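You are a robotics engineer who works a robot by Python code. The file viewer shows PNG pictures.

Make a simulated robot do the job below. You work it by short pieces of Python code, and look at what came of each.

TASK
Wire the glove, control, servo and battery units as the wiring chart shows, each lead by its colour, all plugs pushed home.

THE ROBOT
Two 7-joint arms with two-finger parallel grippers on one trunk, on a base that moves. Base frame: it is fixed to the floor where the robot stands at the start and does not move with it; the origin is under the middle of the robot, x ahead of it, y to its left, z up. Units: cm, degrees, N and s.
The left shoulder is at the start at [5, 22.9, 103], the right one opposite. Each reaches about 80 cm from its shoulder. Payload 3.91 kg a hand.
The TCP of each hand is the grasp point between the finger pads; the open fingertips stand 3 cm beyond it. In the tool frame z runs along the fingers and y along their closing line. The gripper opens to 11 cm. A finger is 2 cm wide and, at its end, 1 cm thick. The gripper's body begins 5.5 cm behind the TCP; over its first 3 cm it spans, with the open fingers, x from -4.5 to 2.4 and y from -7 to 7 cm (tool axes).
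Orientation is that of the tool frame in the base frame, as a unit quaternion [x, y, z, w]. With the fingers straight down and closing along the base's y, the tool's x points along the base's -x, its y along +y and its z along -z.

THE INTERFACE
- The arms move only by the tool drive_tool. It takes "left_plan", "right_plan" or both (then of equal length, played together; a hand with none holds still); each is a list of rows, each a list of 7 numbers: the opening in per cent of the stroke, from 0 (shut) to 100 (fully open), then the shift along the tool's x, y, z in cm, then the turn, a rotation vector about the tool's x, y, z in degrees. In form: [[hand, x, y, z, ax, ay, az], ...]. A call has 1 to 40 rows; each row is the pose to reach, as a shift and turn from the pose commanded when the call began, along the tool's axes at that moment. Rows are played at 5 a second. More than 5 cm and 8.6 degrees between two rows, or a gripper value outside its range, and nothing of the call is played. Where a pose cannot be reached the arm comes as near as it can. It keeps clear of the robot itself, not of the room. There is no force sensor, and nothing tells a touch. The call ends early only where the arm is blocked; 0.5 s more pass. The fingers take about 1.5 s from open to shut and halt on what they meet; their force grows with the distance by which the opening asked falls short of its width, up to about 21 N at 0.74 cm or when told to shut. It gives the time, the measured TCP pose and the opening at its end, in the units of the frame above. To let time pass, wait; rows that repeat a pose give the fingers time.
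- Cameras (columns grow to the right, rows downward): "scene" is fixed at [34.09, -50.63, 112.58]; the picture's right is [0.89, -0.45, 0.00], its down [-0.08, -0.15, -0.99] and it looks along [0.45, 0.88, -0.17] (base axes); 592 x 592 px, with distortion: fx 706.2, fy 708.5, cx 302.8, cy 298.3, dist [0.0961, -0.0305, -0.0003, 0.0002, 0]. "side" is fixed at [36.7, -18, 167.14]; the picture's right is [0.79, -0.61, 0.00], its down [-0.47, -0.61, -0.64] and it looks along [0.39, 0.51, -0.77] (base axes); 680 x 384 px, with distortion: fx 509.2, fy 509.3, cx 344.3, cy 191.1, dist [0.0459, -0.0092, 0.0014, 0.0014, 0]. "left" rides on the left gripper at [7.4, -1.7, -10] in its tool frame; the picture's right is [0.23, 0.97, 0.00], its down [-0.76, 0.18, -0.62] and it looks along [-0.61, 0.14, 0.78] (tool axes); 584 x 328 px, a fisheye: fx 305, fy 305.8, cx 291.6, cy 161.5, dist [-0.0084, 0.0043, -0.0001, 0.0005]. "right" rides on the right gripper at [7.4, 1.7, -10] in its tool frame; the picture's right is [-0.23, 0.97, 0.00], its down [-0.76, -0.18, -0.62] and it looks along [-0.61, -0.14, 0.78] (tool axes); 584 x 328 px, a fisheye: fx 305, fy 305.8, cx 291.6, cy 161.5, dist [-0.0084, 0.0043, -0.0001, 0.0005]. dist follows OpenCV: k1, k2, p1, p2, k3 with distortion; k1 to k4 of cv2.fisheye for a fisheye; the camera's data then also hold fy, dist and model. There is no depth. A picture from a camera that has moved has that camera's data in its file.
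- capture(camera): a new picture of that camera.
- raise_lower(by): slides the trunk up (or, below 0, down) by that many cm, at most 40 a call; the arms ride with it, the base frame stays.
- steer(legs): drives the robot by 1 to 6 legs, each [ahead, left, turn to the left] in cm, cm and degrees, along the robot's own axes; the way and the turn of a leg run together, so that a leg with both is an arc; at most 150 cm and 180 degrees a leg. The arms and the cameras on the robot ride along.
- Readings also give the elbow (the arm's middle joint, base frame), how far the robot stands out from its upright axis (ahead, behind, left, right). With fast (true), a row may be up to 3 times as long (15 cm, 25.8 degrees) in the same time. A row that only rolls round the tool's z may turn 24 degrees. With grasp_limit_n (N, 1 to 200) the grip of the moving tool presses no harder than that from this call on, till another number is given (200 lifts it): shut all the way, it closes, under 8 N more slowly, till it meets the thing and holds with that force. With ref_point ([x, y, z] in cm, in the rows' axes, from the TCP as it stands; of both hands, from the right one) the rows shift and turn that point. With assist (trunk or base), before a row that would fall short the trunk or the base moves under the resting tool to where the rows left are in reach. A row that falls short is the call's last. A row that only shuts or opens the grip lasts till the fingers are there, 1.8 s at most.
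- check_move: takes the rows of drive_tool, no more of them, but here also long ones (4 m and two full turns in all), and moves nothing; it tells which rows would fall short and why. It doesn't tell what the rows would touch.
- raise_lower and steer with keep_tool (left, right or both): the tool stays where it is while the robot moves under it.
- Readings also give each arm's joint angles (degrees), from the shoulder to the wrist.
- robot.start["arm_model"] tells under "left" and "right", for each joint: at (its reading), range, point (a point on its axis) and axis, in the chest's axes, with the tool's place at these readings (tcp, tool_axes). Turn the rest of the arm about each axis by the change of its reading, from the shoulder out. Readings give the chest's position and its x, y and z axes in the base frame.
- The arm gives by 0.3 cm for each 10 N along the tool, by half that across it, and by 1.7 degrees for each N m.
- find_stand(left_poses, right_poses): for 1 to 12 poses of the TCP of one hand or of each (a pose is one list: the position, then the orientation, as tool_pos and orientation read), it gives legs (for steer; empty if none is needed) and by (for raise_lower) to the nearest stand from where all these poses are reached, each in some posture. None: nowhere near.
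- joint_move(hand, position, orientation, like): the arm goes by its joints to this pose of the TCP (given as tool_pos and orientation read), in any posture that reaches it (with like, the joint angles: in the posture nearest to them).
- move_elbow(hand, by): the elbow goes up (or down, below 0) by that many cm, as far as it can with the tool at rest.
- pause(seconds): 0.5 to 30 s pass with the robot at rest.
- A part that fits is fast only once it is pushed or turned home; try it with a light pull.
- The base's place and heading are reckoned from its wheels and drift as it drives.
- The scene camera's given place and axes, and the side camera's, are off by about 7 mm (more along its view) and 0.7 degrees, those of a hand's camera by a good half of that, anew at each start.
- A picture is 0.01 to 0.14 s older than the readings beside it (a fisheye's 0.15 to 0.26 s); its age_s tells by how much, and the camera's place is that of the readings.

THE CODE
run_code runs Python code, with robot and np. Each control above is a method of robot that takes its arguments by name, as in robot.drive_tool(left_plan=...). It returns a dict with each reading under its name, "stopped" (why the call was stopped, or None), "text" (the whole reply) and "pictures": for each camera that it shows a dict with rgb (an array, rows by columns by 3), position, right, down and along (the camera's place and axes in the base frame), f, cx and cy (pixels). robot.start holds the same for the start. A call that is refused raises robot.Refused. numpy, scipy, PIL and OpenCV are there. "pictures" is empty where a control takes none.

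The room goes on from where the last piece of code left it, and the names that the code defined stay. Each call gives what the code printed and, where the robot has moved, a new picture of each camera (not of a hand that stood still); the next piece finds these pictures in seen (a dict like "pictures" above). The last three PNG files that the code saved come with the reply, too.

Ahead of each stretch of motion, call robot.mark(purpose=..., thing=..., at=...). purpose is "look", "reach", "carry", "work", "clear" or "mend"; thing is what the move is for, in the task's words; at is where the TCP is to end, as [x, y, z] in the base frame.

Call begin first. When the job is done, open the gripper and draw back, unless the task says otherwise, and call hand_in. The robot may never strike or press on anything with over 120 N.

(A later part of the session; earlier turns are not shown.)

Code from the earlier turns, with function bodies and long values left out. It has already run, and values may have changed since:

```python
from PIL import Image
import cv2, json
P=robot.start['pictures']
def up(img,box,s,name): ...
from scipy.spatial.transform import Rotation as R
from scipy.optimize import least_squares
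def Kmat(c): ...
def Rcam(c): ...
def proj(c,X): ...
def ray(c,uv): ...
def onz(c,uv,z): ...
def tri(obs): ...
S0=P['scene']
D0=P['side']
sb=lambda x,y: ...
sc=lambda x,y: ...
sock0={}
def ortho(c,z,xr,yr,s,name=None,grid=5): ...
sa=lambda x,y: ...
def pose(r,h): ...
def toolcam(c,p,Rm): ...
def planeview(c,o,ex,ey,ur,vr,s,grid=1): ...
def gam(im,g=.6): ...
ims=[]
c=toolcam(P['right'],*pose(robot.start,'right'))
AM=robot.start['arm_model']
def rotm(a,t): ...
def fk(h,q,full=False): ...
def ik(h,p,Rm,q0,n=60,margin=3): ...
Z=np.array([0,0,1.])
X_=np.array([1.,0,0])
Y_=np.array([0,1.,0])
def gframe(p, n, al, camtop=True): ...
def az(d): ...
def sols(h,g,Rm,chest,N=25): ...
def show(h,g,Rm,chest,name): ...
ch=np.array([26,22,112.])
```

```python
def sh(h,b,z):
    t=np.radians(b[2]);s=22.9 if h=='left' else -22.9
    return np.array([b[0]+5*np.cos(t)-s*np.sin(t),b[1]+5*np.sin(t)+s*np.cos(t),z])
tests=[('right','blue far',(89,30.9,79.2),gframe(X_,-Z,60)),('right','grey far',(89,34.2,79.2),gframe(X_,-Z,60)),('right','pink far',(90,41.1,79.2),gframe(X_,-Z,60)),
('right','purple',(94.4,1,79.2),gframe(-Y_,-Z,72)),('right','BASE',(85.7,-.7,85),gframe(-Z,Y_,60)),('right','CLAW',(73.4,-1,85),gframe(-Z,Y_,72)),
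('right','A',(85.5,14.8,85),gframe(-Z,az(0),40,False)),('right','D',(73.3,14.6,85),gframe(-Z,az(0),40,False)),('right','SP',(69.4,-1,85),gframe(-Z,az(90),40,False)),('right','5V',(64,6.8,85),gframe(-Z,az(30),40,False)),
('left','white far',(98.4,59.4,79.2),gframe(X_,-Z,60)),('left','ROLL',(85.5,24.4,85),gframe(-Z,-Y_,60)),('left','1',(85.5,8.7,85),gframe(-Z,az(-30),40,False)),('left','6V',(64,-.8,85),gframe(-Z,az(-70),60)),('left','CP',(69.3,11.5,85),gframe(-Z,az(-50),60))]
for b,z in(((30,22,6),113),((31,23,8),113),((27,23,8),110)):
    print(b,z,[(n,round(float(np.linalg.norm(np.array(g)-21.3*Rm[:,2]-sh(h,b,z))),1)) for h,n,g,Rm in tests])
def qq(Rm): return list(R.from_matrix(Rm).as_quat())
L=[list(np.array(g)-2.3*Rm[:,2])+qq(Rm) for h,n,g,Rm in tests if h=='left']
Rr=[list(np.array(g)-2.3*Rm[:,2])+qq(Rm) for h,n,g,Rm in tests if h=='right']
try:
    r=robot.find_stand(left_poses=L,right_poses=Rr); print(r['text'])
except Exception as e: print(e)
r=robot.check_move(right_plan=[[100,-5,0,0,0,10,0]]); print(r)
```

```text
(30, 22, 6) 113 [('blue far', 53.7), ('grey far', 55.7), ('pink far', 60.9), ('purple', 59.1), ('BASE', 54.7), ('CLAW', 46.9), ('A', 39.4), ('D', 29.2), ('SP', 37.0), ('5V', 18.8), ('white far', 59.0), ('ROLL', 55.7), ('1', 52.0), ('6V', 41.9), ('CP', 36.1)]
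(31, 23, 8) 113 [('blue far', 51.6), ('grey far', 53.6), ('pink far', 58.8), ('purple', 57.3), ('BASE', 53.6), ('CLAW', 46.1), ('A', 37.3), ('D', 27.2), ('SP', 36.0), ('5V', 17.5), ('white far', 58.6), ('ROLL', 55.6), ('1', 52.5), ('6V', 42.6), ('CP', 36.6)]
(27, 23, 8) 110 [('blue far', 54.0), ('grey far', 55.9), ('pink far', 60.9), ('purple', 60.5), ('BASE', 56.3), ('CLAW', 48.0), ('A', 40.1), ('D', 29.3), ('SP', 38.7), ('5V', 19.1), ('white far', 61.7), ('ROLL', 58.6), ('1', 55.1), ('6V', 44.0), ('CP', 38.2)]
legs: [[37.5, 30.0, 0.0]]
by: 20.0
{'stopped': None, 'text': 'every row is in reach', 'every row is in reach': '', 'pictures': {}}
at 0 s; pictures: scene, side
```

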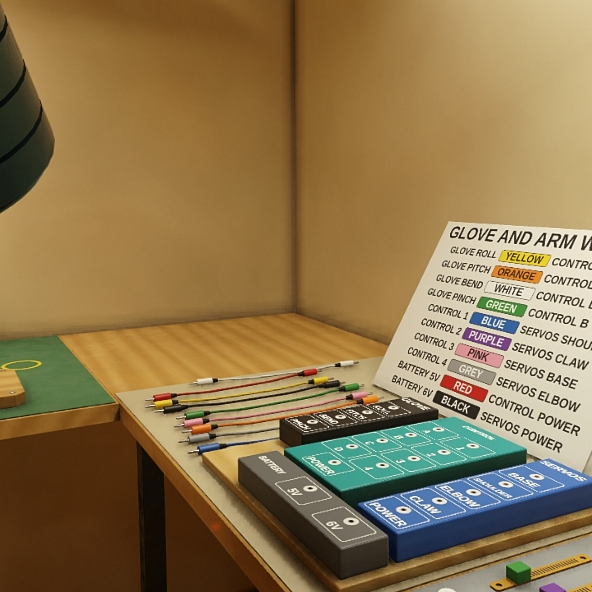

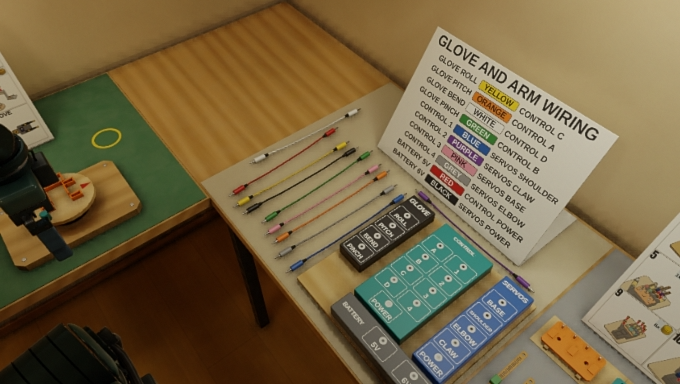

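```python
robot.mark(purpose='reach',thing='blue lead',at=[58,32,120])
r=robot.raise_lower(by=10); print(r['stopped'])
t=np.radians(4.1);d=np.array([31-.06,22.5+.26])
a=d[0]*np.cos(t)+d[1]*np.sin(t); l=-d[0]*np.sin(t)+d[1]*np.cos(t)
r=robot.steer(legs=[[a,l,7.8]]); print(r['text']); LAST=r
```

```text
None
time_s: 4.5
left_tool_pos: [54.55, 69.52, 117.85]
left_orientation: [-0.067, 0.998, 0.0, 0.0]
left_opening: 11.01
left_joint angles: [22.0, 120.0, 2.2, 106.7, 125.4, -104.7, 16.0]
left_elbow: [26.15, 72.15, 127.98]
right_tool_pos: [58.93, 31.57, 120.51]
right_orientation: [-0.065, 0.998, 0.0, -0.001]
right_opening: 11.01
right_joint angles: [112.8, 0.0, -61.3, 92.2, 116.6, -115.3, 104.2]
right_elbow: [67.13, 5.83, 125.73]
trunk travel left (down, up): [-34.9, 15.4]
robot x, y, heading: [31.61, 22.36, 7.7]
stands out: [39.6, 29.5, 56.6, 29.5]
chest position: [31.45, 22.67, 113.01]
chest axes: [[0.9912, 0.1326, -0.0003], [-0.1326, 0.9912, -0.0002], [0.0003, 0.0002, 1.0]]
at 4 s; pictures: scene, right, left, side
```

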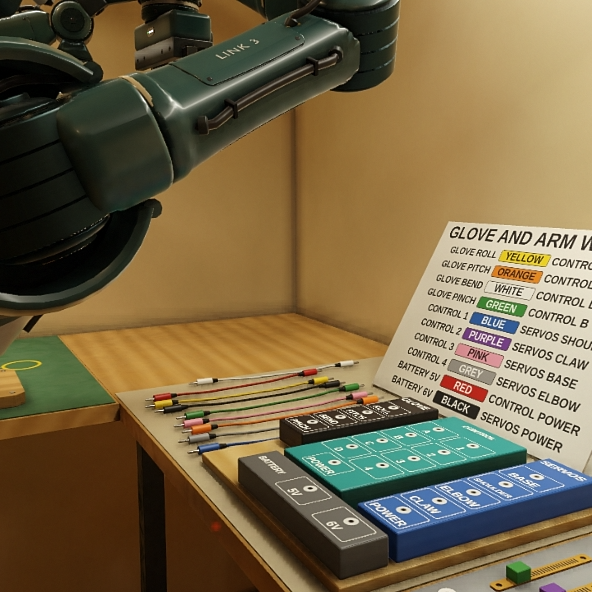

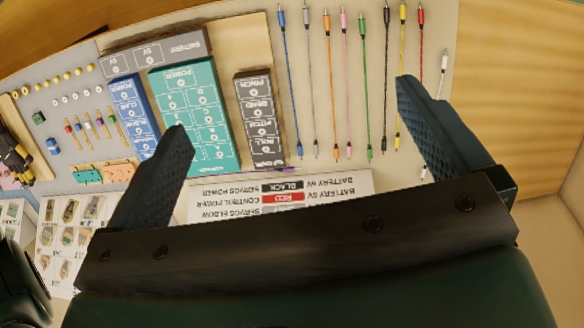

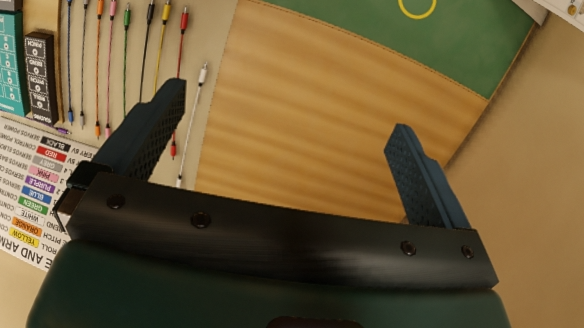

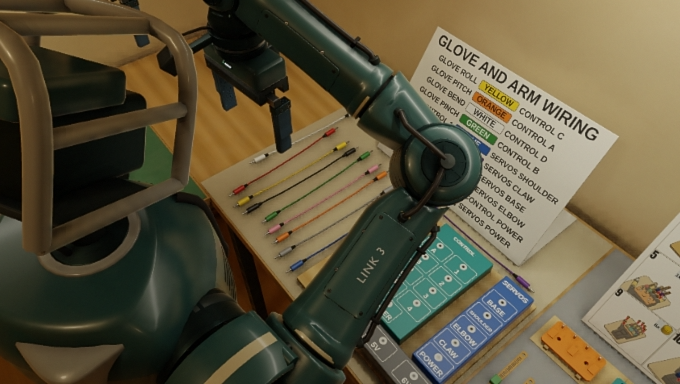

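```python
from scipy.interpolate import PchipInterpolator
from scipy.spatial.transform import Slerp, RotationSpline
CMD={h:list(pose(LAST,h))+[100.] for h in('left','right')}
VIEWS=[]
def keep(tag,pics=None):
    pics=pics or seen
    v={'tag':tag,'r':{k:x for k,x in LAST.items() if k!='pictures'},'cmd':{h:[np.array(CMD[h][0]),np.array(CMD[h][1]),CMD[h][2]] for h in CMD}}
    v.update(pics); VIEWS.append(v); return v
def snap(tag,cams=('left','right','scene','side')):
    pics={}
    for c in cams: pics[c]=robot.capture(camera=c)['pictures'][c]
    return keep(tag,pics)
def mkpath(h,wps):
    W=[tuple(CMD[h])]
    for w in wps:
        p,Rm,o=w; W.append((np.array(W[-1][0] if p is None else p,float),W[-1][1] if Rm is None else Rm,W[-1][2] if o is None else o))
    s=[0]
    for a,b in zip(W,W[1:]):
        s.append(s[-1]+max(np.linalg.norm(b[0]-a[0])/5,np.degrees(R.from_matrix(b[1]@a[1].T).magnitude())/8.6,abs(b[2]-a[2])/40,1e-3))
    s=np.array(s)/s[-1]
    fp=PchipInterpolator(s,np.array([w[0] for w in W])); fo=PchipInterpolator(s,[w[2] for w in W]); fr=Slerp(s,R.from_matrix([w[1] for w in W]))
    return lambda u:(fp(u),fr(u),np.clip(fo(u),0,100))
def prof(N):
    v=np.ones(N)
    if N>=5: v[0]=.5;v[-1]=.4;v[-2]=.8
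    elif N>=3: v[-1]=.6
    return np.clip(np.r_[0,np.cumsum(v)/v.sum()],0,1)
def mkrows(left=None,right=None,step=4.5,ang=8.2,nmin=1,hold=0):
    F={h:mkpath(h,w) for h,w in(('left',left),('right',right)) if w}
    for N in range(nmin,41):
        u=prof(N);ok=True;T={}
        for h,f in F.items():
            p,r,o=f(u);T[h]=(p,r,o)
            if np.linalg.norm(np.diff(p,axis=0),axis=1).max()>step or np.degrees((r[1:]*r[:-1].inv()).magnitude()).max()>ang: ok=False
        if ok:break
    assert ok,'too long'
    rows={}
    for h,(p,r,o) in T.items():
        p0,R0,_=CMD[h]
        rr=np.c_[o,(p-p0)@R0,np.degrees((R.from_matrix(R0).inv()*r).as_rotvec())][1:].tolist()
        rows[h+'_plan']=rr+[rr[-1]]*hold
    return rows,T
def status(r=None):
    r=r or LAST
    for h in('left','right'):
        p,Rm=pose(r,h)
        print(h,'tcp',p,'err',p-CMD[h][0],'rot',np.degrees(R.from_matrix(Rm@CMD[h][1].T).as_rotvec()),'open',r[h+'_opening'],'q',np.round(r[h+'_joint angles']).astype(int),'elb',np.round(r[h+'_elbow']))
    print('t',r['time_s'],'chest',r['chest position'],'stopped',r['stopped'])
def go(left=None,right=None,dry=False,quiet=False,step=4.5,ang=8.2,nmin=1,hold=0,**kw):
    global LAST
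    rows,T=mkrows(left,right,step,ang,nmin,hold)
    c=robot.check_move(**rows)
    n=len(list(rows.values())[0])
    if dry or 'every row is in reach' not in c['text']:
        print(n,'rows;',c['text']); 
        if not dry: raise RuntimeError('not in reach')
        return T
    r=robot.drive_tool(**rows,**kw); LAST=r
    for h,(p,rr,o) in T.items(): CMD[h]=[p[-1],rr[-1].as_matrix(),float(o[-1])]
    if r['stopped']:
        print('STOPPED',r['text'])
        for h in T: CMD[h][0],CMD[h][1]=pose(r,h)
        raise RuntimeError('stopped')
    if not quiet: status()
    return r
def tcp(g,Rm,d=2.3): return np.array(g,float)-d*Rm[:,2]
V1=snap('stand')
Rpick=gframe(X_,-Z,60)
RL=gframe(-Z,az(-45),40,False)
T=go(right=[(tcp((84,31,92),Rpick),Rpick,40)],left=[(tcp((70,48,94),RL),RL,60)],dry=True)
def simq(h,T,r=None):
    r=r or LAST; q=np.array(r[h+'_joint angles']);C=np.array(r['chest axes']).T;c=np.array(r['chest position'])
    for i,(p,rr) in enumerate(zip(T[h][0],T[h][1])):
        q,e=ik(h,C.T@(p-c),C.T@rr.as_matrix(),q,margin=0.5)
        if i%3==0 or i==len(T[h][0])-1: print(h,i,np.round(p),np.round(q).astype(int),'e %.2f'%e,'elb',np.round(C@fk(h,q,True)[2][3]+c))
simq('left',T);simq('right',T)
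```

```text
10 rows; every row is in reach
left 0 [ 55.  70. 118.] [  22  120    2  107  125 -105   16] e 0.00 elb [ 26.  72. 128.]
left 3 [ 59.  64. 112.] [ 22 109   2 120 119 -89  15] e 0.00 elb [ 27.  75. 123.]
left 6 [ 64.  57. 104.] [  5 102   8 131 107 -66   9] e 0.02 elb [ 31.  76. 120.]
left 9 [68. 50. 97.] [-31 113  20 131  99 -30  -2] e 0.01 elb [ 38.  75. 123.]
left 10 [69. 49. 96.] [-36 115  22 130  98 -25  -4] e 0.00 elb [ 39.  75. 123.]
right 0 [ 59.  32. 121.] [ 113    0  -62   92  117 -114  104] e 0.01 elb [ 67.   6. 126.]
right 3 [ 66.  31. 113.] [ 106    6  -71   98  101 -109   98] e 0.00 elb [ 69.   3. 122.]
right 6 [ 74.  31. 104.] [ 98  10 -83  99  81 -99  93] e 0.00 elb [ 70.   1. 118.]
right 9 [82. 31. 95.] [ 91  11 -94  93  63 -87  91] e 0.00 elb [ 71.   1. 114.]
right 10 [83. 31. 94.] [ 90  10 -95  91  60 -85  91] e 0.00 elb [ 71.   1. 113.]
at 4 s; pictures: scene, side
```

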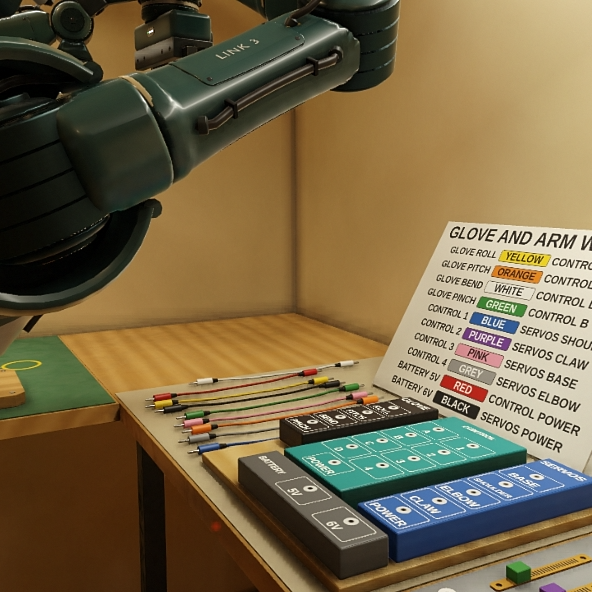

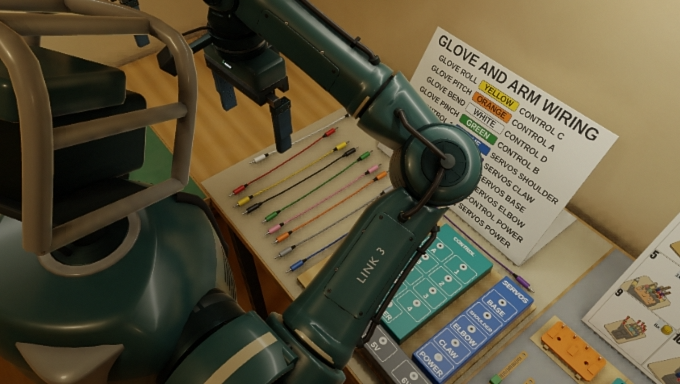

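```python
RL=gframe(-Z,az(-50),40,False)
Rmid=Slerp([0,1],R.from_matrix([CMD['right'][1],Rpick]))(.6).as_matrix()
robot.mark(purpose='reach',thing='blue lead',at=list(tcp((89,31,79.2),Rpick)))
go(right=[(np.array([75,31,99.]),Rmid,60)],left=[(tcp((75,50,99),RL),RL,60)])
V2=snap('in1')
```

```text
left tcp [ 73.98  51.2  100.81] err [-0.07  0.07  0.05] rot [0.2  0.04 0.07] open 6.58 q [-39 118  33 116 125 -36 -30] elb [ 41.  74. 124.]
right tcp [74.92 31.   99.03] err [-0.08  0.    0.03] rot [-0.12 -0.11  0.07] open 6.6 q [104  11 -97 100  85 -85  94] elb [ 70.   1. 120.]
t 7.4 chest [31.44, 22.6, 112.72] stopped None
at 7 s; pictures: scene, right, left, side
```

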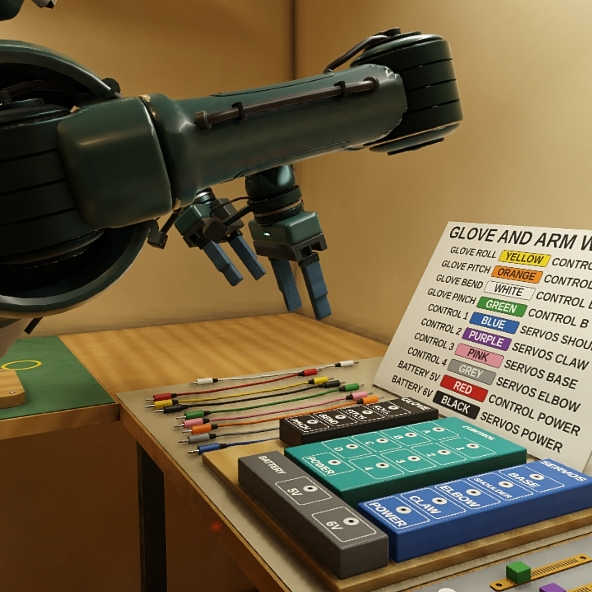

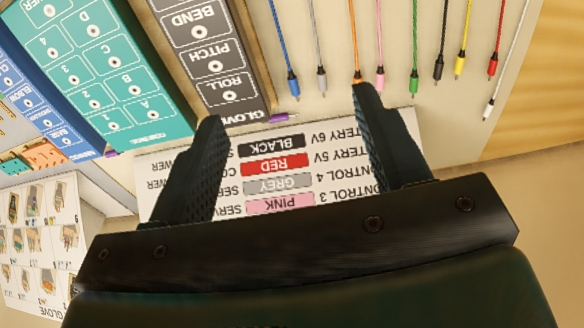

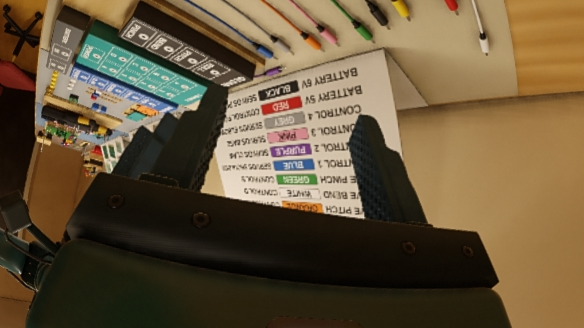

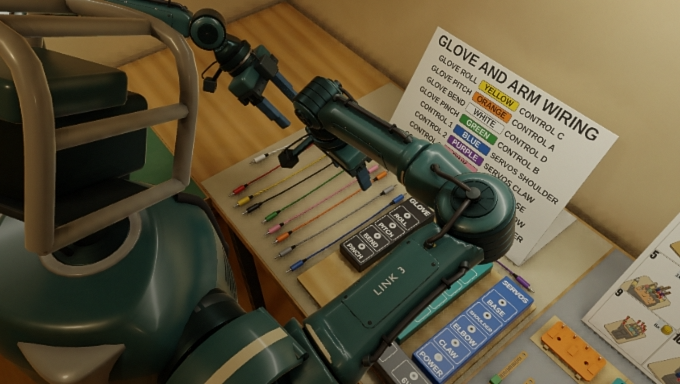

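```python
a=ortho(V2['right'],83.0,(66,94),(-6,34),22,None,5)
b=ortho(V2['left'],83.0,(66,94),(-6,34),22,None,5)
Image.fromarray(np.vstack([a,b])).save('a.png')
up(V2['scene']['rgb'],(130,150,350,330),5,'b.png')
Image.fromarray(np.vstack([ortho(V2['right'],79.2,(82,102),(24,64),30,None,5),ortho(V2['left'],79.2,(82,102),(24,64),30,None,5)])).save('c.png')
for v in VIEWS:
    for h in('left','right'):
        c=toolcam(v[h],*pose(v['r'],h)); print(h,np.round(c['position'],3).tolist(),np.round(c['along'],4).tolist(),np.round(c['right'],4).tolist())
print(LAST['left_orientation'],LAST['left_tool_pos'])
print(robot.capture(camera='left').keys())
```

```text
left [7.348, -1.663, -10.03] [-0.6074, 0.1411, 0.7817] [0.2266, 0.974, 0.0003]
right [7.337, 1.654, -9.915] [-0.6081, -0.1395, 0.7815] [-0.2254, 0.9742, -0.0015]
left [7.422, -1.792, -10.008] [-0.6069, 0.1417, 0.782] [0.2269, 0.9739, -0.0005]
right [7.423, 1.676, -10.076] [-0.6076, -0.1404, 0.7817] [-0.2271, 0.9739, -0.0017]
[0.397, 0.852, -0.143, 0.309] [73.98, 51.2, 100.81]
dict_keys(['stopped', 'text', 'taken', 'pictures'])
at 7 s; pictures: a.png, b.png, c.png
```

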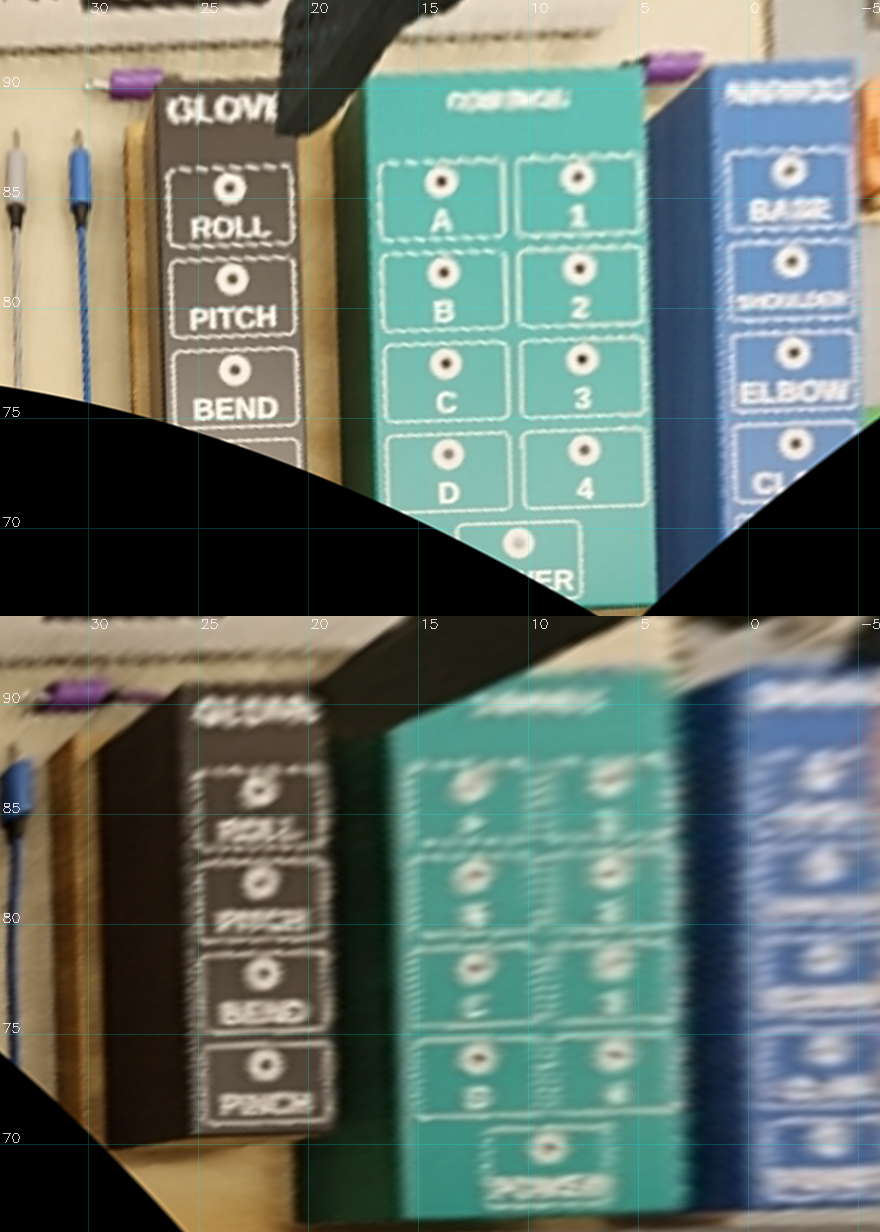

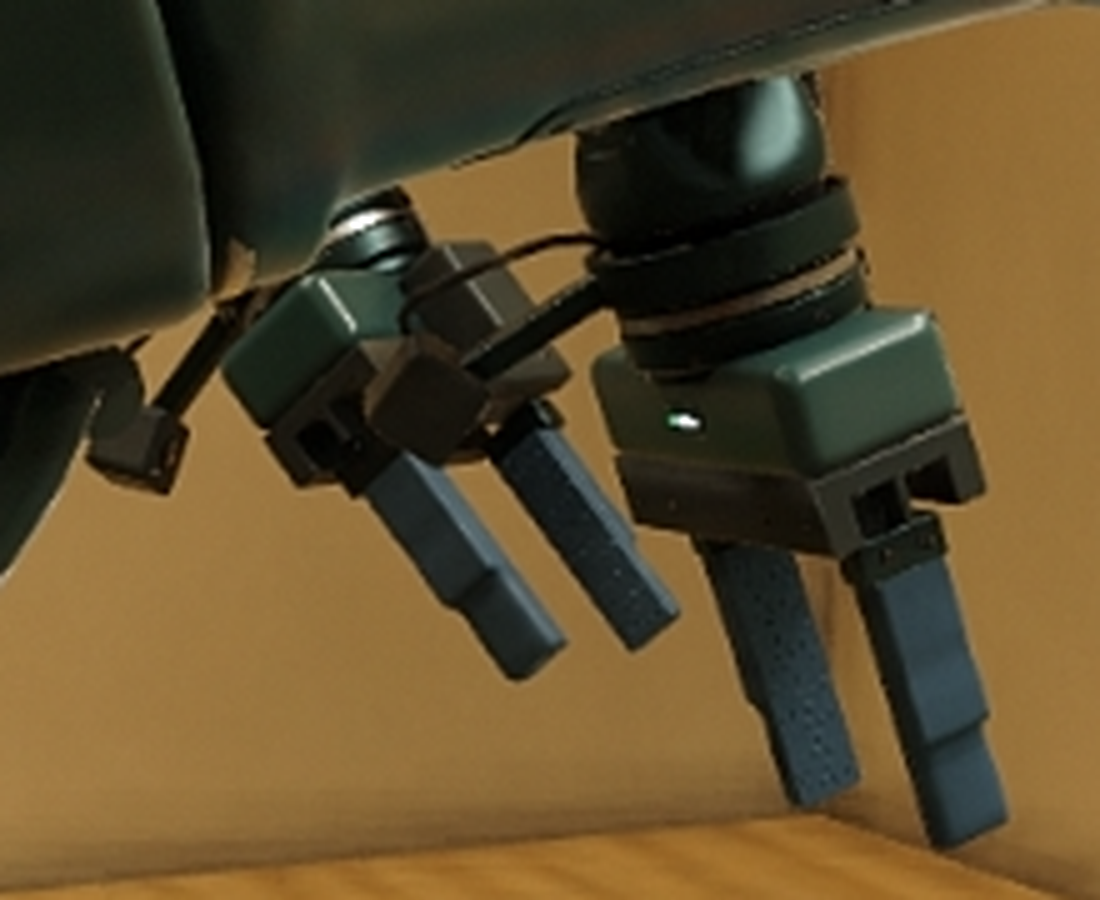

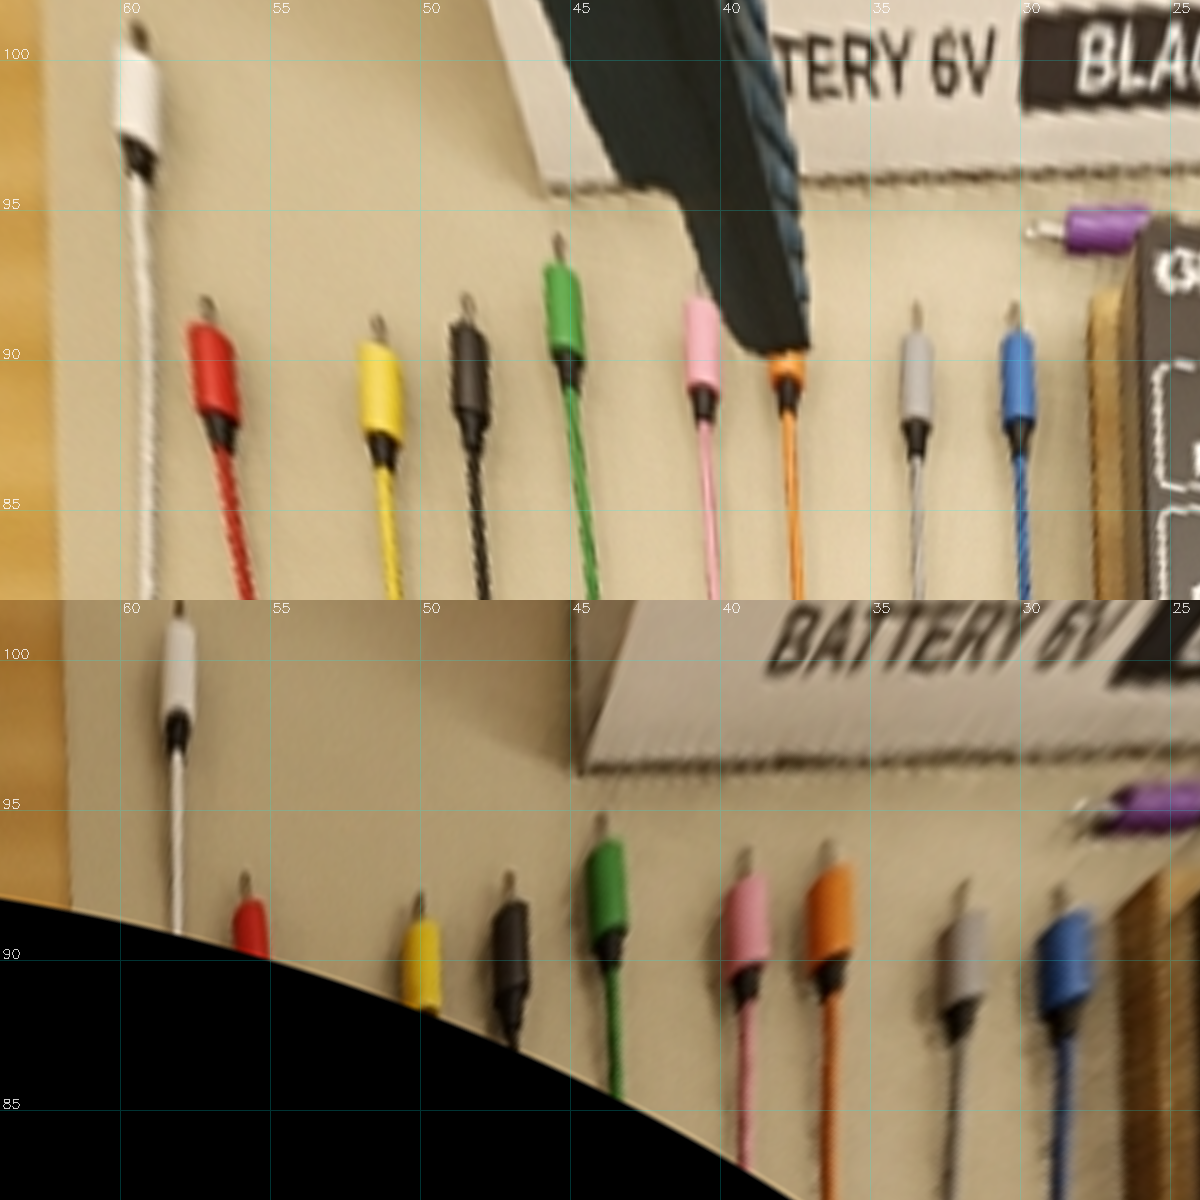

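```python
NOM={}
for h,s in(('left',-1),('right',1)):
    cs=[toolcam(v[h],*pose(v['r'],h)) for v in VIEWS]+[toolcam(P[h],*pose(robot.start,h))]
    NOM[h]=(np.mean([c['position'] for c in cs],0),R.from_matrix([Rcam(c).T for c in cs]).mean().as_matrix())
    print(h,NOM[h])
def mkcam(c,pos,Rc):
    d=dict(c);d['position']=pos;d['right'],d['down'],d['along']=Rc.T;return d
def zoom(img,cen,half,s,g=1.0,grid=10):
    x0=int(round(cen[0]))-half[0];y0=int(round(cen[1]))-half[1]
    M=np.array([[s,0,-x0*s+(s-1)/2],[0,s,-y0*s+(s-1)/2]],float)
    im=cv2.warpAffine(img,M,(2*half[0]*s,2*half[1]*s),flags=cv2.INTER_CUBIC)
    if g!=1: im=gam(im,g)
    f=lambda p:np.atleast_2d(p)*s+M[:,2]
    if grid:
        for x in range(int(np.ceil(x0/grid))*grid,x0+2*half[0],grid):
            q=int(f([x,0])[0,0]);cv2.line(im,(q,0),(q,6),(0,255,255),1);cv2.putText(im,str(x),(q-10,18),0,.35,(0,255,255),1)
        for y in range(int(np.ceil(y0/grid))*grid,y0+2*half[1],grid):
            q=int(f([0,y])[0,1]);cv2.line(im,(0,q),(6,q),(0,255,255),1);cv2.putText(im,str(y),(8,q+4),0,.35,(0,255,255),1)
    return im,f
def poly(im,p,col,closed=False):
    cv2.polylines(im,[np.round(p*16).astype(np.int32)],closed,col,1,cv2.LINE_AA,4)
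def fingerlines(w,s):
    y=s*w/2
    return [np.array([[-1,y,0],[-1,y,3],[1,y,3],[1,y,0]]),np.array([[1,y,3],[1,y+s,3],[1,y+s,0]])]
rows=[]
for v in(dict(P,r=robot.start),V2):
    ims=[]
    for h in('left','right'):
        c=mkcam(v[h],*NOM[h]);w=v['r'][h+'_opening']
        for s in(-1,1):
            im,f=zoom(v[h]['rgb'],proj(c,[0,s*(w/2+.3),2.5])[0],(22,30),8,.55)
            for L in fingerlines(w,s): poly(im,f(proj(c,L)),(255,0,0))
            ims.append(im)
    rows.append(np.hstack(ims))
Image.fromarray(np.vstack(rows)).save('a.png')
```

```text
left (array([ 7.4 , -1.72, -9.98]), array([[ 0.23, -0.76, -0.61],
       [ 0.97,  0.18,  0.14],
       [-0.  , -0.62,  0.78]]))
right (array([ 7.41,  1.68, -9.98]), array([[-0.23, -0.76, -0.61],
       [ 0.97, -0.18, -0.14],
       [-0.  , -0.62,  0.78]]))
at 7 s; pictures: a.png
```

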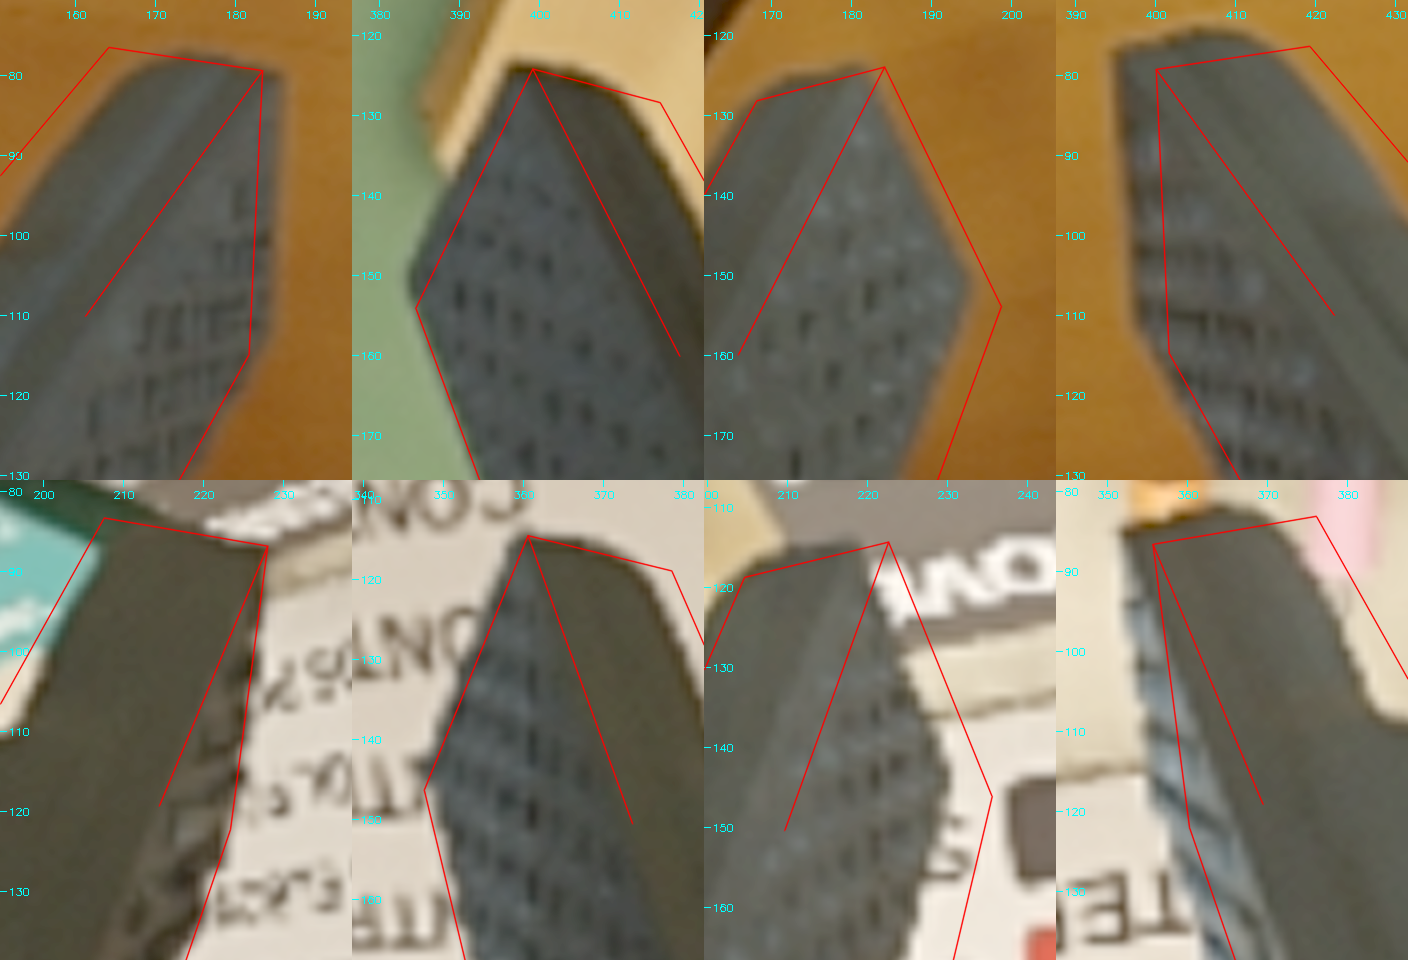

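```python
FOBS=[('left',11.01,-1,1,(186.0,80.0)),('left',11.01,-1,-1,(184.6,113.7)),('left',11.01,1,1,(396.3,123.5)),('left',11.01,1,-1,(383.1,150.5)),
('right',11.01,-1,1,(181.8,123.9)),('right',11.01,-1,-1,(195.5,151.4)),('right',11.01,1,1,(394.5,76.5)),('right',11.01,1,-1,(397.1,110.5)),
('left',6.59,-1,1,(228.0,86.9)),('left',6.59,-1,-1,(223.8,121.3)),('left',6.59,1,1,(358.9,114.5)),('left',6.59,1,-1,(347.5,143.5)),
('right',6.6,-1,1,(219.5,114.4)),('right',6.6,-1,-1,(230.4,143.5)),('right',6.6,1,1,(351.5,84.5)),('right',6.6,1,-1,(355.3,119.1))]
NAMES=list(sock0); SOCK={k:np.r_[v[:2],83.0] for k,v in sock0.items()}
EXT={h:NOM[h] for h in NOM}
FIX={k:(P[k]['position'].copy(),Rcam(P[k]).T) for k in('scene','side')}; FIX0=dict(FIX)
def toolpose(v,h):
    # mean of the tool reading and of the pose that the camera data imply
    p1,R1=pose(v['r'],h)
    if h not in v: return p1,R1
    R2=Rcam(v[h]).T@NOM[h][1].T; Rm=R.from_matrix([R1,R2]).mean().as_matrix(); p2=v[h]['position']-R2@NOM[h][0]
    return (p1+p2)/2,Rm
def tp(v,h): return v.get('tp_'+h) or toolpose(v,h)
def cam(v,k):
    if k in FIX: return mkcam(v[k],*FIX[k])
    p,Rm=tp(v,k); return mkcam(v[k],p+Rm@EXT[k][0],Rm@EXT[k][1])
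def ringt(s,blur):
    n=int(1.0*s);g=np.arange(-n,n+1)/s;r=np.hypot(*np.meshgrid(g,g))
    t=np.clip((.72-r)*s+.5,0,1)*np.clip((r-.23)*s+.5,0,1)
    return cv2.GaussianBlur(t.astype(np.float32),(0,0),blur*s)
def findsock(c,X,rad=.6,s=30):
    uv=proj(c,X)[0];H,W=c['rgb'].shape[:2]
    if (X-c['position'])@c['along']<2: return None
    e=proj(c,X+np.array([[.8,0,0],[-.8,0,0],[0,.8,0],[0,-.8,0]]))
    if e.min()<1 or e[:,0].max()>W-2 or e[:,1].max()>H-2: return None
    J=np.c_[e[0]-e[1],e[2]-e[3]]/1.6; sv=np.linalg.svd(J)[1]
    n=int((1.0+rad)*s);g=np.arange(-n,n+1)/s;U,V=np.meshgrid(g,g)
    p=proj(c,X+np.c_[U.ravel(),V.ravel(),0*U.ravel()]).reshape(U.shape+(2,)).astype(np.float32)
    im=cv2.remap(c['rgb'].min(2).astype(np.float32),p[...,0],p[...,1],cv2.INTER_CUBIC)
    m=cv2.matchTemplate(im,ringt(s,min(.2,.7/np.sqrt(sv[0]*sv[1]))),cv2.TM_CCOEFF_NORMED)
    i,j=np.unravel_index(m.argmax(),m.shape)
    if min(i,j)==0 or max(i,j)==m.shape[0]-1: return None
    di=.5*(m[i-1,j]-m[i+1,j])/(m[i-1,j]-2*m[i,j]+m[i+1,j]);dj=.5*(m[i,j-1]-m[i,j+1])/(m[i,j-1]-2*m[i,j]+m[i,j+1])
    d=np.array([(j+dj-(m.shape[1]-1)/2)/s,(i+di-(m.shape[0]-1)/2)/s,0])
    return proj(c,X+d)[0],float(m[i,j]),d,sv[1]
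def detect(v,k,shift=(0,0,0),rad=.6,thr=.8,skip=(),verbose=True):
    c=cam(v,k);o={};ds=[]
    for n in NAMES:
        if n in skip: continue
        f=findsock(c,SOCK[n]+shift,rad)
        if f and f[1]>thr and f[3]>2.2: o[n]=f[0];ds.append('%s(%.2f %.2f,%.2f)'%(n,f[1],f[2][0],f[2][1]))
    v.setdefault('obs',{})[k]=o
    if verbose: print(v['tag'],k,' '.join(ds))
V0={'tag':'start','scene':P['scene'],'side':P['side']}
detect(V0,'scene');detect(V0,'side')
detect(V1,'right',rad=1.2);detect(V1,'left',rad=1.5);detect(V2,'right',(.2,-.6,0),.9);detect(V2,'left',(.8,-2,0),1.1)
```

```text
start scene ROLL(0.89 -0.20,-0.47) PITCH(0.85 -0.16,-0.45) BEND(0.85 -0.03,-0.31) PINCH(0.85 0.05,-0.23) A(0.89 0.03,-0.13) B(0.88 0.03,-0.12) C(0.87 0.07,-0.03) D(0.89 0.12,0.03) 1(0.91 0.17,0.09) 2(0.89 0.12,0.07) 3(0.90 0.15,0.11) 4(0.87 0.16,0.18) CP(0.89 0.16,0.11) BASE(0.89 0.25,0.20) SHOULDER(0.89 0.29,0.27) ELBOW(0.88 0.30,0.31) CLAW(0.86 0.32,0.37) SP(0.85 0.30,0.37)
start side ROLL(0.91 -0.29,-0.11) PITCH(0.92 -0.21,-0.10) BEND(0.92 -0.18,-0.02) PINCH(0.88 -0.12,-0.00) A(0.90 -0.09,0.00) B(0.90 -0.10,-0.01) C(0.91 -0.07,0.04) D(0.91 -0.06,0.05) 1(0.90 0.01,0.07) 2(0.91 -0.03,0.05) 3(0.92 -0.01,0.05) 4(0.93 -0.03,0.06) CP(0.91 -0.01,0.04) BASE(0.89 0.04,0.04) SHOULDER(0.87 0.08,0.06) ELBOW(0.89 0.09,0.07) CLAW(0.92 0.11,0.09) SP(0.90 0.08,0.06) 5V(0.89 -0.00,0.03) 6V(0.87 0.04,0.01)
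stand right ROLL(0.88 -0.07,-0.48) PITCH(0.90 -0.04,-0.53) BEND(0.87 0.01,-0.47) PINCH(0.91 0.04,-0.47) A(0.86 0.17,-0.32) B(0.91 0.16,-0.37) C(0.84 0.22,-0.36) D(0.84 0.22,-0.38) 4(0.87 0.31,-0.34) CP(0.92 0.27,-0.41) SHOULDER(0.87 0.45,-0.23) ELBOW(0.84 0.50,-0.25) CLAW(0.88 0.50,-0.24) SP(0.87 0.53,-0.32) 5V(0.91 0.38,-0.45) 6V(0.90 0.48,-0.41)
stand left ROLL(0.88 -0.08,-0.01) PITCH(0.88 0.04,-0.04) BEND(0.89 0.12,0.06) PINCH(0.89 0.20,0.06) A(0.90 0.14,0.32) B(0.86 0.18,0.29) C(0.85 0.27,0.33) D(0.82 0.34,0.33)
in1 right ROLL(0.91 -0.25,-0.21) PITCH(0.89 -0.26,-0.25) BEND(0.87 -0.27,-0.20) A(0.86 0.07,-0.25) B(0.88 -0.02,-0.30) C(0.87 -0.07,-0.26) D(0.88 -0.10,-0.29) 1(0.87 0.25,-0.29) 2(0.84 0.11,-0.33) 3(0.85 0.07,-0.37) 4(0.87 -0.01,-0.37) CP(0.80 -0.05,-0.39) BASE(0.85 0.41,-0.49) SHOULDER(0.84 0.37,-0.49)
in1 left ROLL(0.86 -0.15,-0.17) PITCH(0.85 -0.24,-0.16) BEND(0.88 -0.26,-0.13) PINCH(0.86 -0.34,-0.13) B(0.87 0.07,-0.32) C(0.81 -0.06,-0.26) D(0.83 -0.08,-0.31) CP(0.83 -0.08,-0.40)
at 7 s; pictures: none, as the robot has not moved
```

```python
from scipy.sparse import lil_matrix
rv=lambda d:R.from_rotvec(np.radians(d)).as_matrix()
FING=[1.0,3.0,0.0]
def BA(views,verbose=True,sp=.05,sr=.08):
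    global FING
    hv=[(v,k) for v in views for k in('left','right') if len(v.get('obs',{}).get(k,{}))>=2]
    n0=24+40+1+3
    x0=np.zeros(n0+6*len(hv)); x0[24:64]=np.array([SOCK[n][:2] for n in NAMES]).ravel(); x0[64]=SOCK['A'][2]; x0[65:68]=FING
    base=[toolpose(v,k) for v,k in hv]
    def unpack(x):
        E={h:(NOM[h][0]+x[6*i:6*i+3],rv(x[6*i+3:6*i+6])@NOM[h][1]) for i,h in enumerate(('left','right'))}
        Fx={h:(FIX0[h][0]+x[12+6*i:15+6*i],rv(x[15+6*i:18+6*i])@FIX0[h][1]) for i,h in enumerate(('scene','side'))}
        S={n:np.r_[x[24+2*i:26+2*i],x[64]] for i,n in enumerate(NAMES)}
        TP=[(b[0]+x[n0+6*i:n0+6*i+3],rv(x[n0+6*i+3:n0+6*i+6])@b[1]) for i,b in enumerate(base)]
        return E,Fx,S,TP
    def res(x,show=False):
        E,Fx,S,TP=unpack(x);o=[x[:12]/np.tile([.3]*3+[.35]*3,2),x[12:24]/np.tile([.9]*3+[.7]*3,2),(x[65:68]-[1,3,0])/[.05,.05,.04],x[n0:]/np.tile([sp]*3+[sr]*3,len(hv))]
        for k in Fx:
            ob=V0['obs'][k];e=proj(mkcam(P[k],*Fx[k]),[S[n] for n in ob])-np.array(list(ob.values()));o.append(e.ravel()/.2)
            if show:print(k,'rms',e.std().round(2))
        for (v,k),(p,Rm) in zip(hv,TP):
            ob=v['obs'][k];e=proj(mkcam(P[k],p+Rm@E[k][0],Rm@E[k][1]),[S[n] for n in ob])-np.array(list(ob.values()));o.append(e.ravel()/.3)
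            if show:print(v['tag'],k,len(ob),'rms',e.std().round(2),'dp',p-toolpose(v,k)[0],np.degrees(R.from_matrix(Rm@toolpose(v,k)[1].T).as_rotvec()))
        for h in E:
            fo=[f for f in FOBS if f[0]==h]
            e=proj(mkcam(P[h],*E[h]),[[f[3]*x[65],f[2]*(f[1]/2+x[67]),x[66]] for f in fo])-np.array([f[4] for f in fo]);o.append(e.ravel()/1.0)
            if show:print(h,'finger rms',e.std().round(2))
        # a regular grid of sockets
        for col in(('ROLL','PITCH','BEND','PINCH'),('A','B','C','D'),('1','2','3','4'),('BASE','SHOULDER','ELBOW','CLAW','SP')):
            a=np.array([S[n][:2] for n in col]);o.append((np.diff(a,axis=0)-(S['4']-S['1'])[:2]/3).ravel()/.015)
        return np.concatenate(o)
    s=least_squares(res,x0,loss='soft_l1',f_scale=2)
    E,Fx,S,TP=unpack(s.x);EXT.update(E);FIX.update(Fx);SOCK.update(S);FING=list(s.x[65:68])
    for (v,k),t in zip(hv,TP): v['tp_'+k]=t
    sd=np.sqrt(np.diag(np.linalg.inv(s.jac.T@s.jac)))
    res(s.x,verbose)
    print('ext',s.x[:12],'\n sd',sd[:12],'\nfix',s.x[12:24],'\nfinger',s.x[65:68],'z',s.x[64].round(3),'sd',sd[64].round(3),sd[32:34])
    if verbose: print({k:np.round(v[:2],2).tolist() for k,v in SOCK.items()})
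BA(VIEWS)
```

```text
scene rms 0.05
side rms 0.03
stand left 8 rms 0.05 dp [ 0.   -0.01  0.01] [-0.02 -0.   -0.  ]
stand right 16 rms 0.07 dp [-0.01 -0.    0.  ] [-0.02  0.02  0.01]
in1 left 8 rms 0.09 dp [ 0.    0.01 -0.01] [ 0.01  0.01 -0.01]
in1 right 14 rms 0.06 dp [ 0.01 -0.    0.  ] [ 0.01 -0.01 -0.02]
left finger rms 0.52
right finger rms 0.54
ext [ 0.15  0.14 -0.47  0.45  0.23  0.43 -0.1   0.29 -0.25  0.03  0.21  0.46] 
 sd [0.07 0.05 0.1  0.11 0.15 0.12 0.06 0.04 0.09 0.12 0.13 0.14] 
fix [ 0.77  0.2   0.02  0.46  0.02  0.64  0.39  0.58 -0.64 -0.07 -0.02  0.11] 
finger [0.96 3.01 0.04] z 83.954 sd 0.099 [0.09 0.1 ]
{'ROLL': [84.62, 24.04], 'PITCH': [80.63, 23.96], 'BEND': [76.65, 23.87], 'PINCH': [72.67, 23.79], 'A': [84.83, 14.79], 'B': [80.85, 14.7], 'C': [76.87, 14.62], 'D': [72.88, 14.53], '1': [84.96, 8.82], '2': [80.98, 8.73], '3': [77.0, 8.65], '4': [73.02, 8.56], 'CP': [68.98, 11.46], 'BASE': [85.16, -0.43], 'SHOULDER': [81.18, -0.52], 'ELBOW': [77.2, -0.6], 'CLAW': [73.22, -0.69], 'SP': [69.24, -0.77], '5V': [63.78, 6.87], '6V': [63.95, -0.58]}
at 7 s; pictures: none, as the robot has not moved
```

```python
PL={'rb':.53,'Lb':2.6,'rp':.19,'Lp':1.3,'Lt':1.0,'rt0':.4,'rt1':.22}
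def basis(p):
    p=np.array(p,float);p/=np.linalg.norm(p);a=np.cross(p,[0,0,1.] if abs(p[2])<.9 else [1.,0,0]);a/=np.linalg.norm(a);return p,a,np.cross(p,a)
def hull(c,S,p,s0,r0,s1,r1,n=40):
    # outline of a cone frustum between stations s0, s1 (from the shoulder S, + toward the pin)
    p,a,b=basis(p);t=np.linspace(0,2*np.pi,n,endpoint=False)[:,None];cir=np.cos(t)*a+np.sin(t)*b
    uv=proj(c,np.vstack([S+s0*p+r0*cir,S+s1*p+r1*cir]))
    return uv[cv2.convexHull(uv.astype(np.float32),returnPoints=False).ravel()]
def drawplug(im,f,c,S,p,col=(255,0,0)):
    poly(im,f(hull(c,S,p,0,PL['rb'],-PL['Lb'],PL['rb'])),col,True)
    poly(im,f(hull(c,S,p,0,PL['rp'],PL['Lp'],PL['rp'])),col,True)
    poly(im,f(hull(c,S,p,-PL['Lb'],PL['rt0'],-PL['Lb']-PL['Lt'],PL['rt1'])),col,True)
def showplug(vk,S,p,name='a.png',size=4.0,px=440,draw=True,extra=None,g=.8,both=True):
    cols=[]
    for v,k in vk:
        c=cam(v,k);cen=S-np.array(p)*1.0;uv=proj(c,cen)[0];sc_=c['f']/np.linalg.norm(cen-c['position'])
        s=max(1,int(round(px/(2*size*sc_))));hf=int(np.ceil(px/2/s))
        im,f=zoom(c['rgb'],uv,(hf,hf),s,g);im2=im.copy()
        if draw: drawplug(im2,f,c,S,p)
        if extra: extra(im2,f,c)
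        cv2.putText(im,v['tag']+' '+k,(20,px-10),0,.5,(255,255,0),1)
        cols.append(np.vstack([im[:px,:px],im2[:px,:px]]) if both else im2[:px,:px])
    Image.fromarray(np.hstack(cols)).save(name)
# rough: centre of the blue body in three views
def blob(v,k,X,test,half=14):
    c=cam(v,k);uv=np.round(proj(c,X)[0]).astype(int);im=c['rgb'][uv[1]-half:uv[1]+half,uv[0]-half:uv[0]+half].astype(float)
    m=cv2.morphologyEx(test(im).astype(np.uint8),cv2.MORPH_OPEN,np.ones((4,4),np.uint8));ys,xs=np.nonzero(m)
    return c,np.array([xs.mean()+uv[0]-half,ys.mean()+uv[1]-half])
isblue=lambda im:im[...,2]>im[...,0]+5
X,e=tri([blob(v,k,np.array([88.5,30.2,80.1]),isblue) for v,k in((V2,'right'),(V2,'left'),(V0,'side'),(V1,'right'))]);print(X,e)
showplug([(V2,'right'),(V2,'left'),(V0,'side')],X+1.3*X_,X_,size=3.2)
```

```text
[88.34 30.29 80.44] [array([-1. , -0.4]), array([ 0.5, -0.9]), array([-0.2, -1.4]), array([-1. , -0.2])]
at 7 s; pictures: a.png
```

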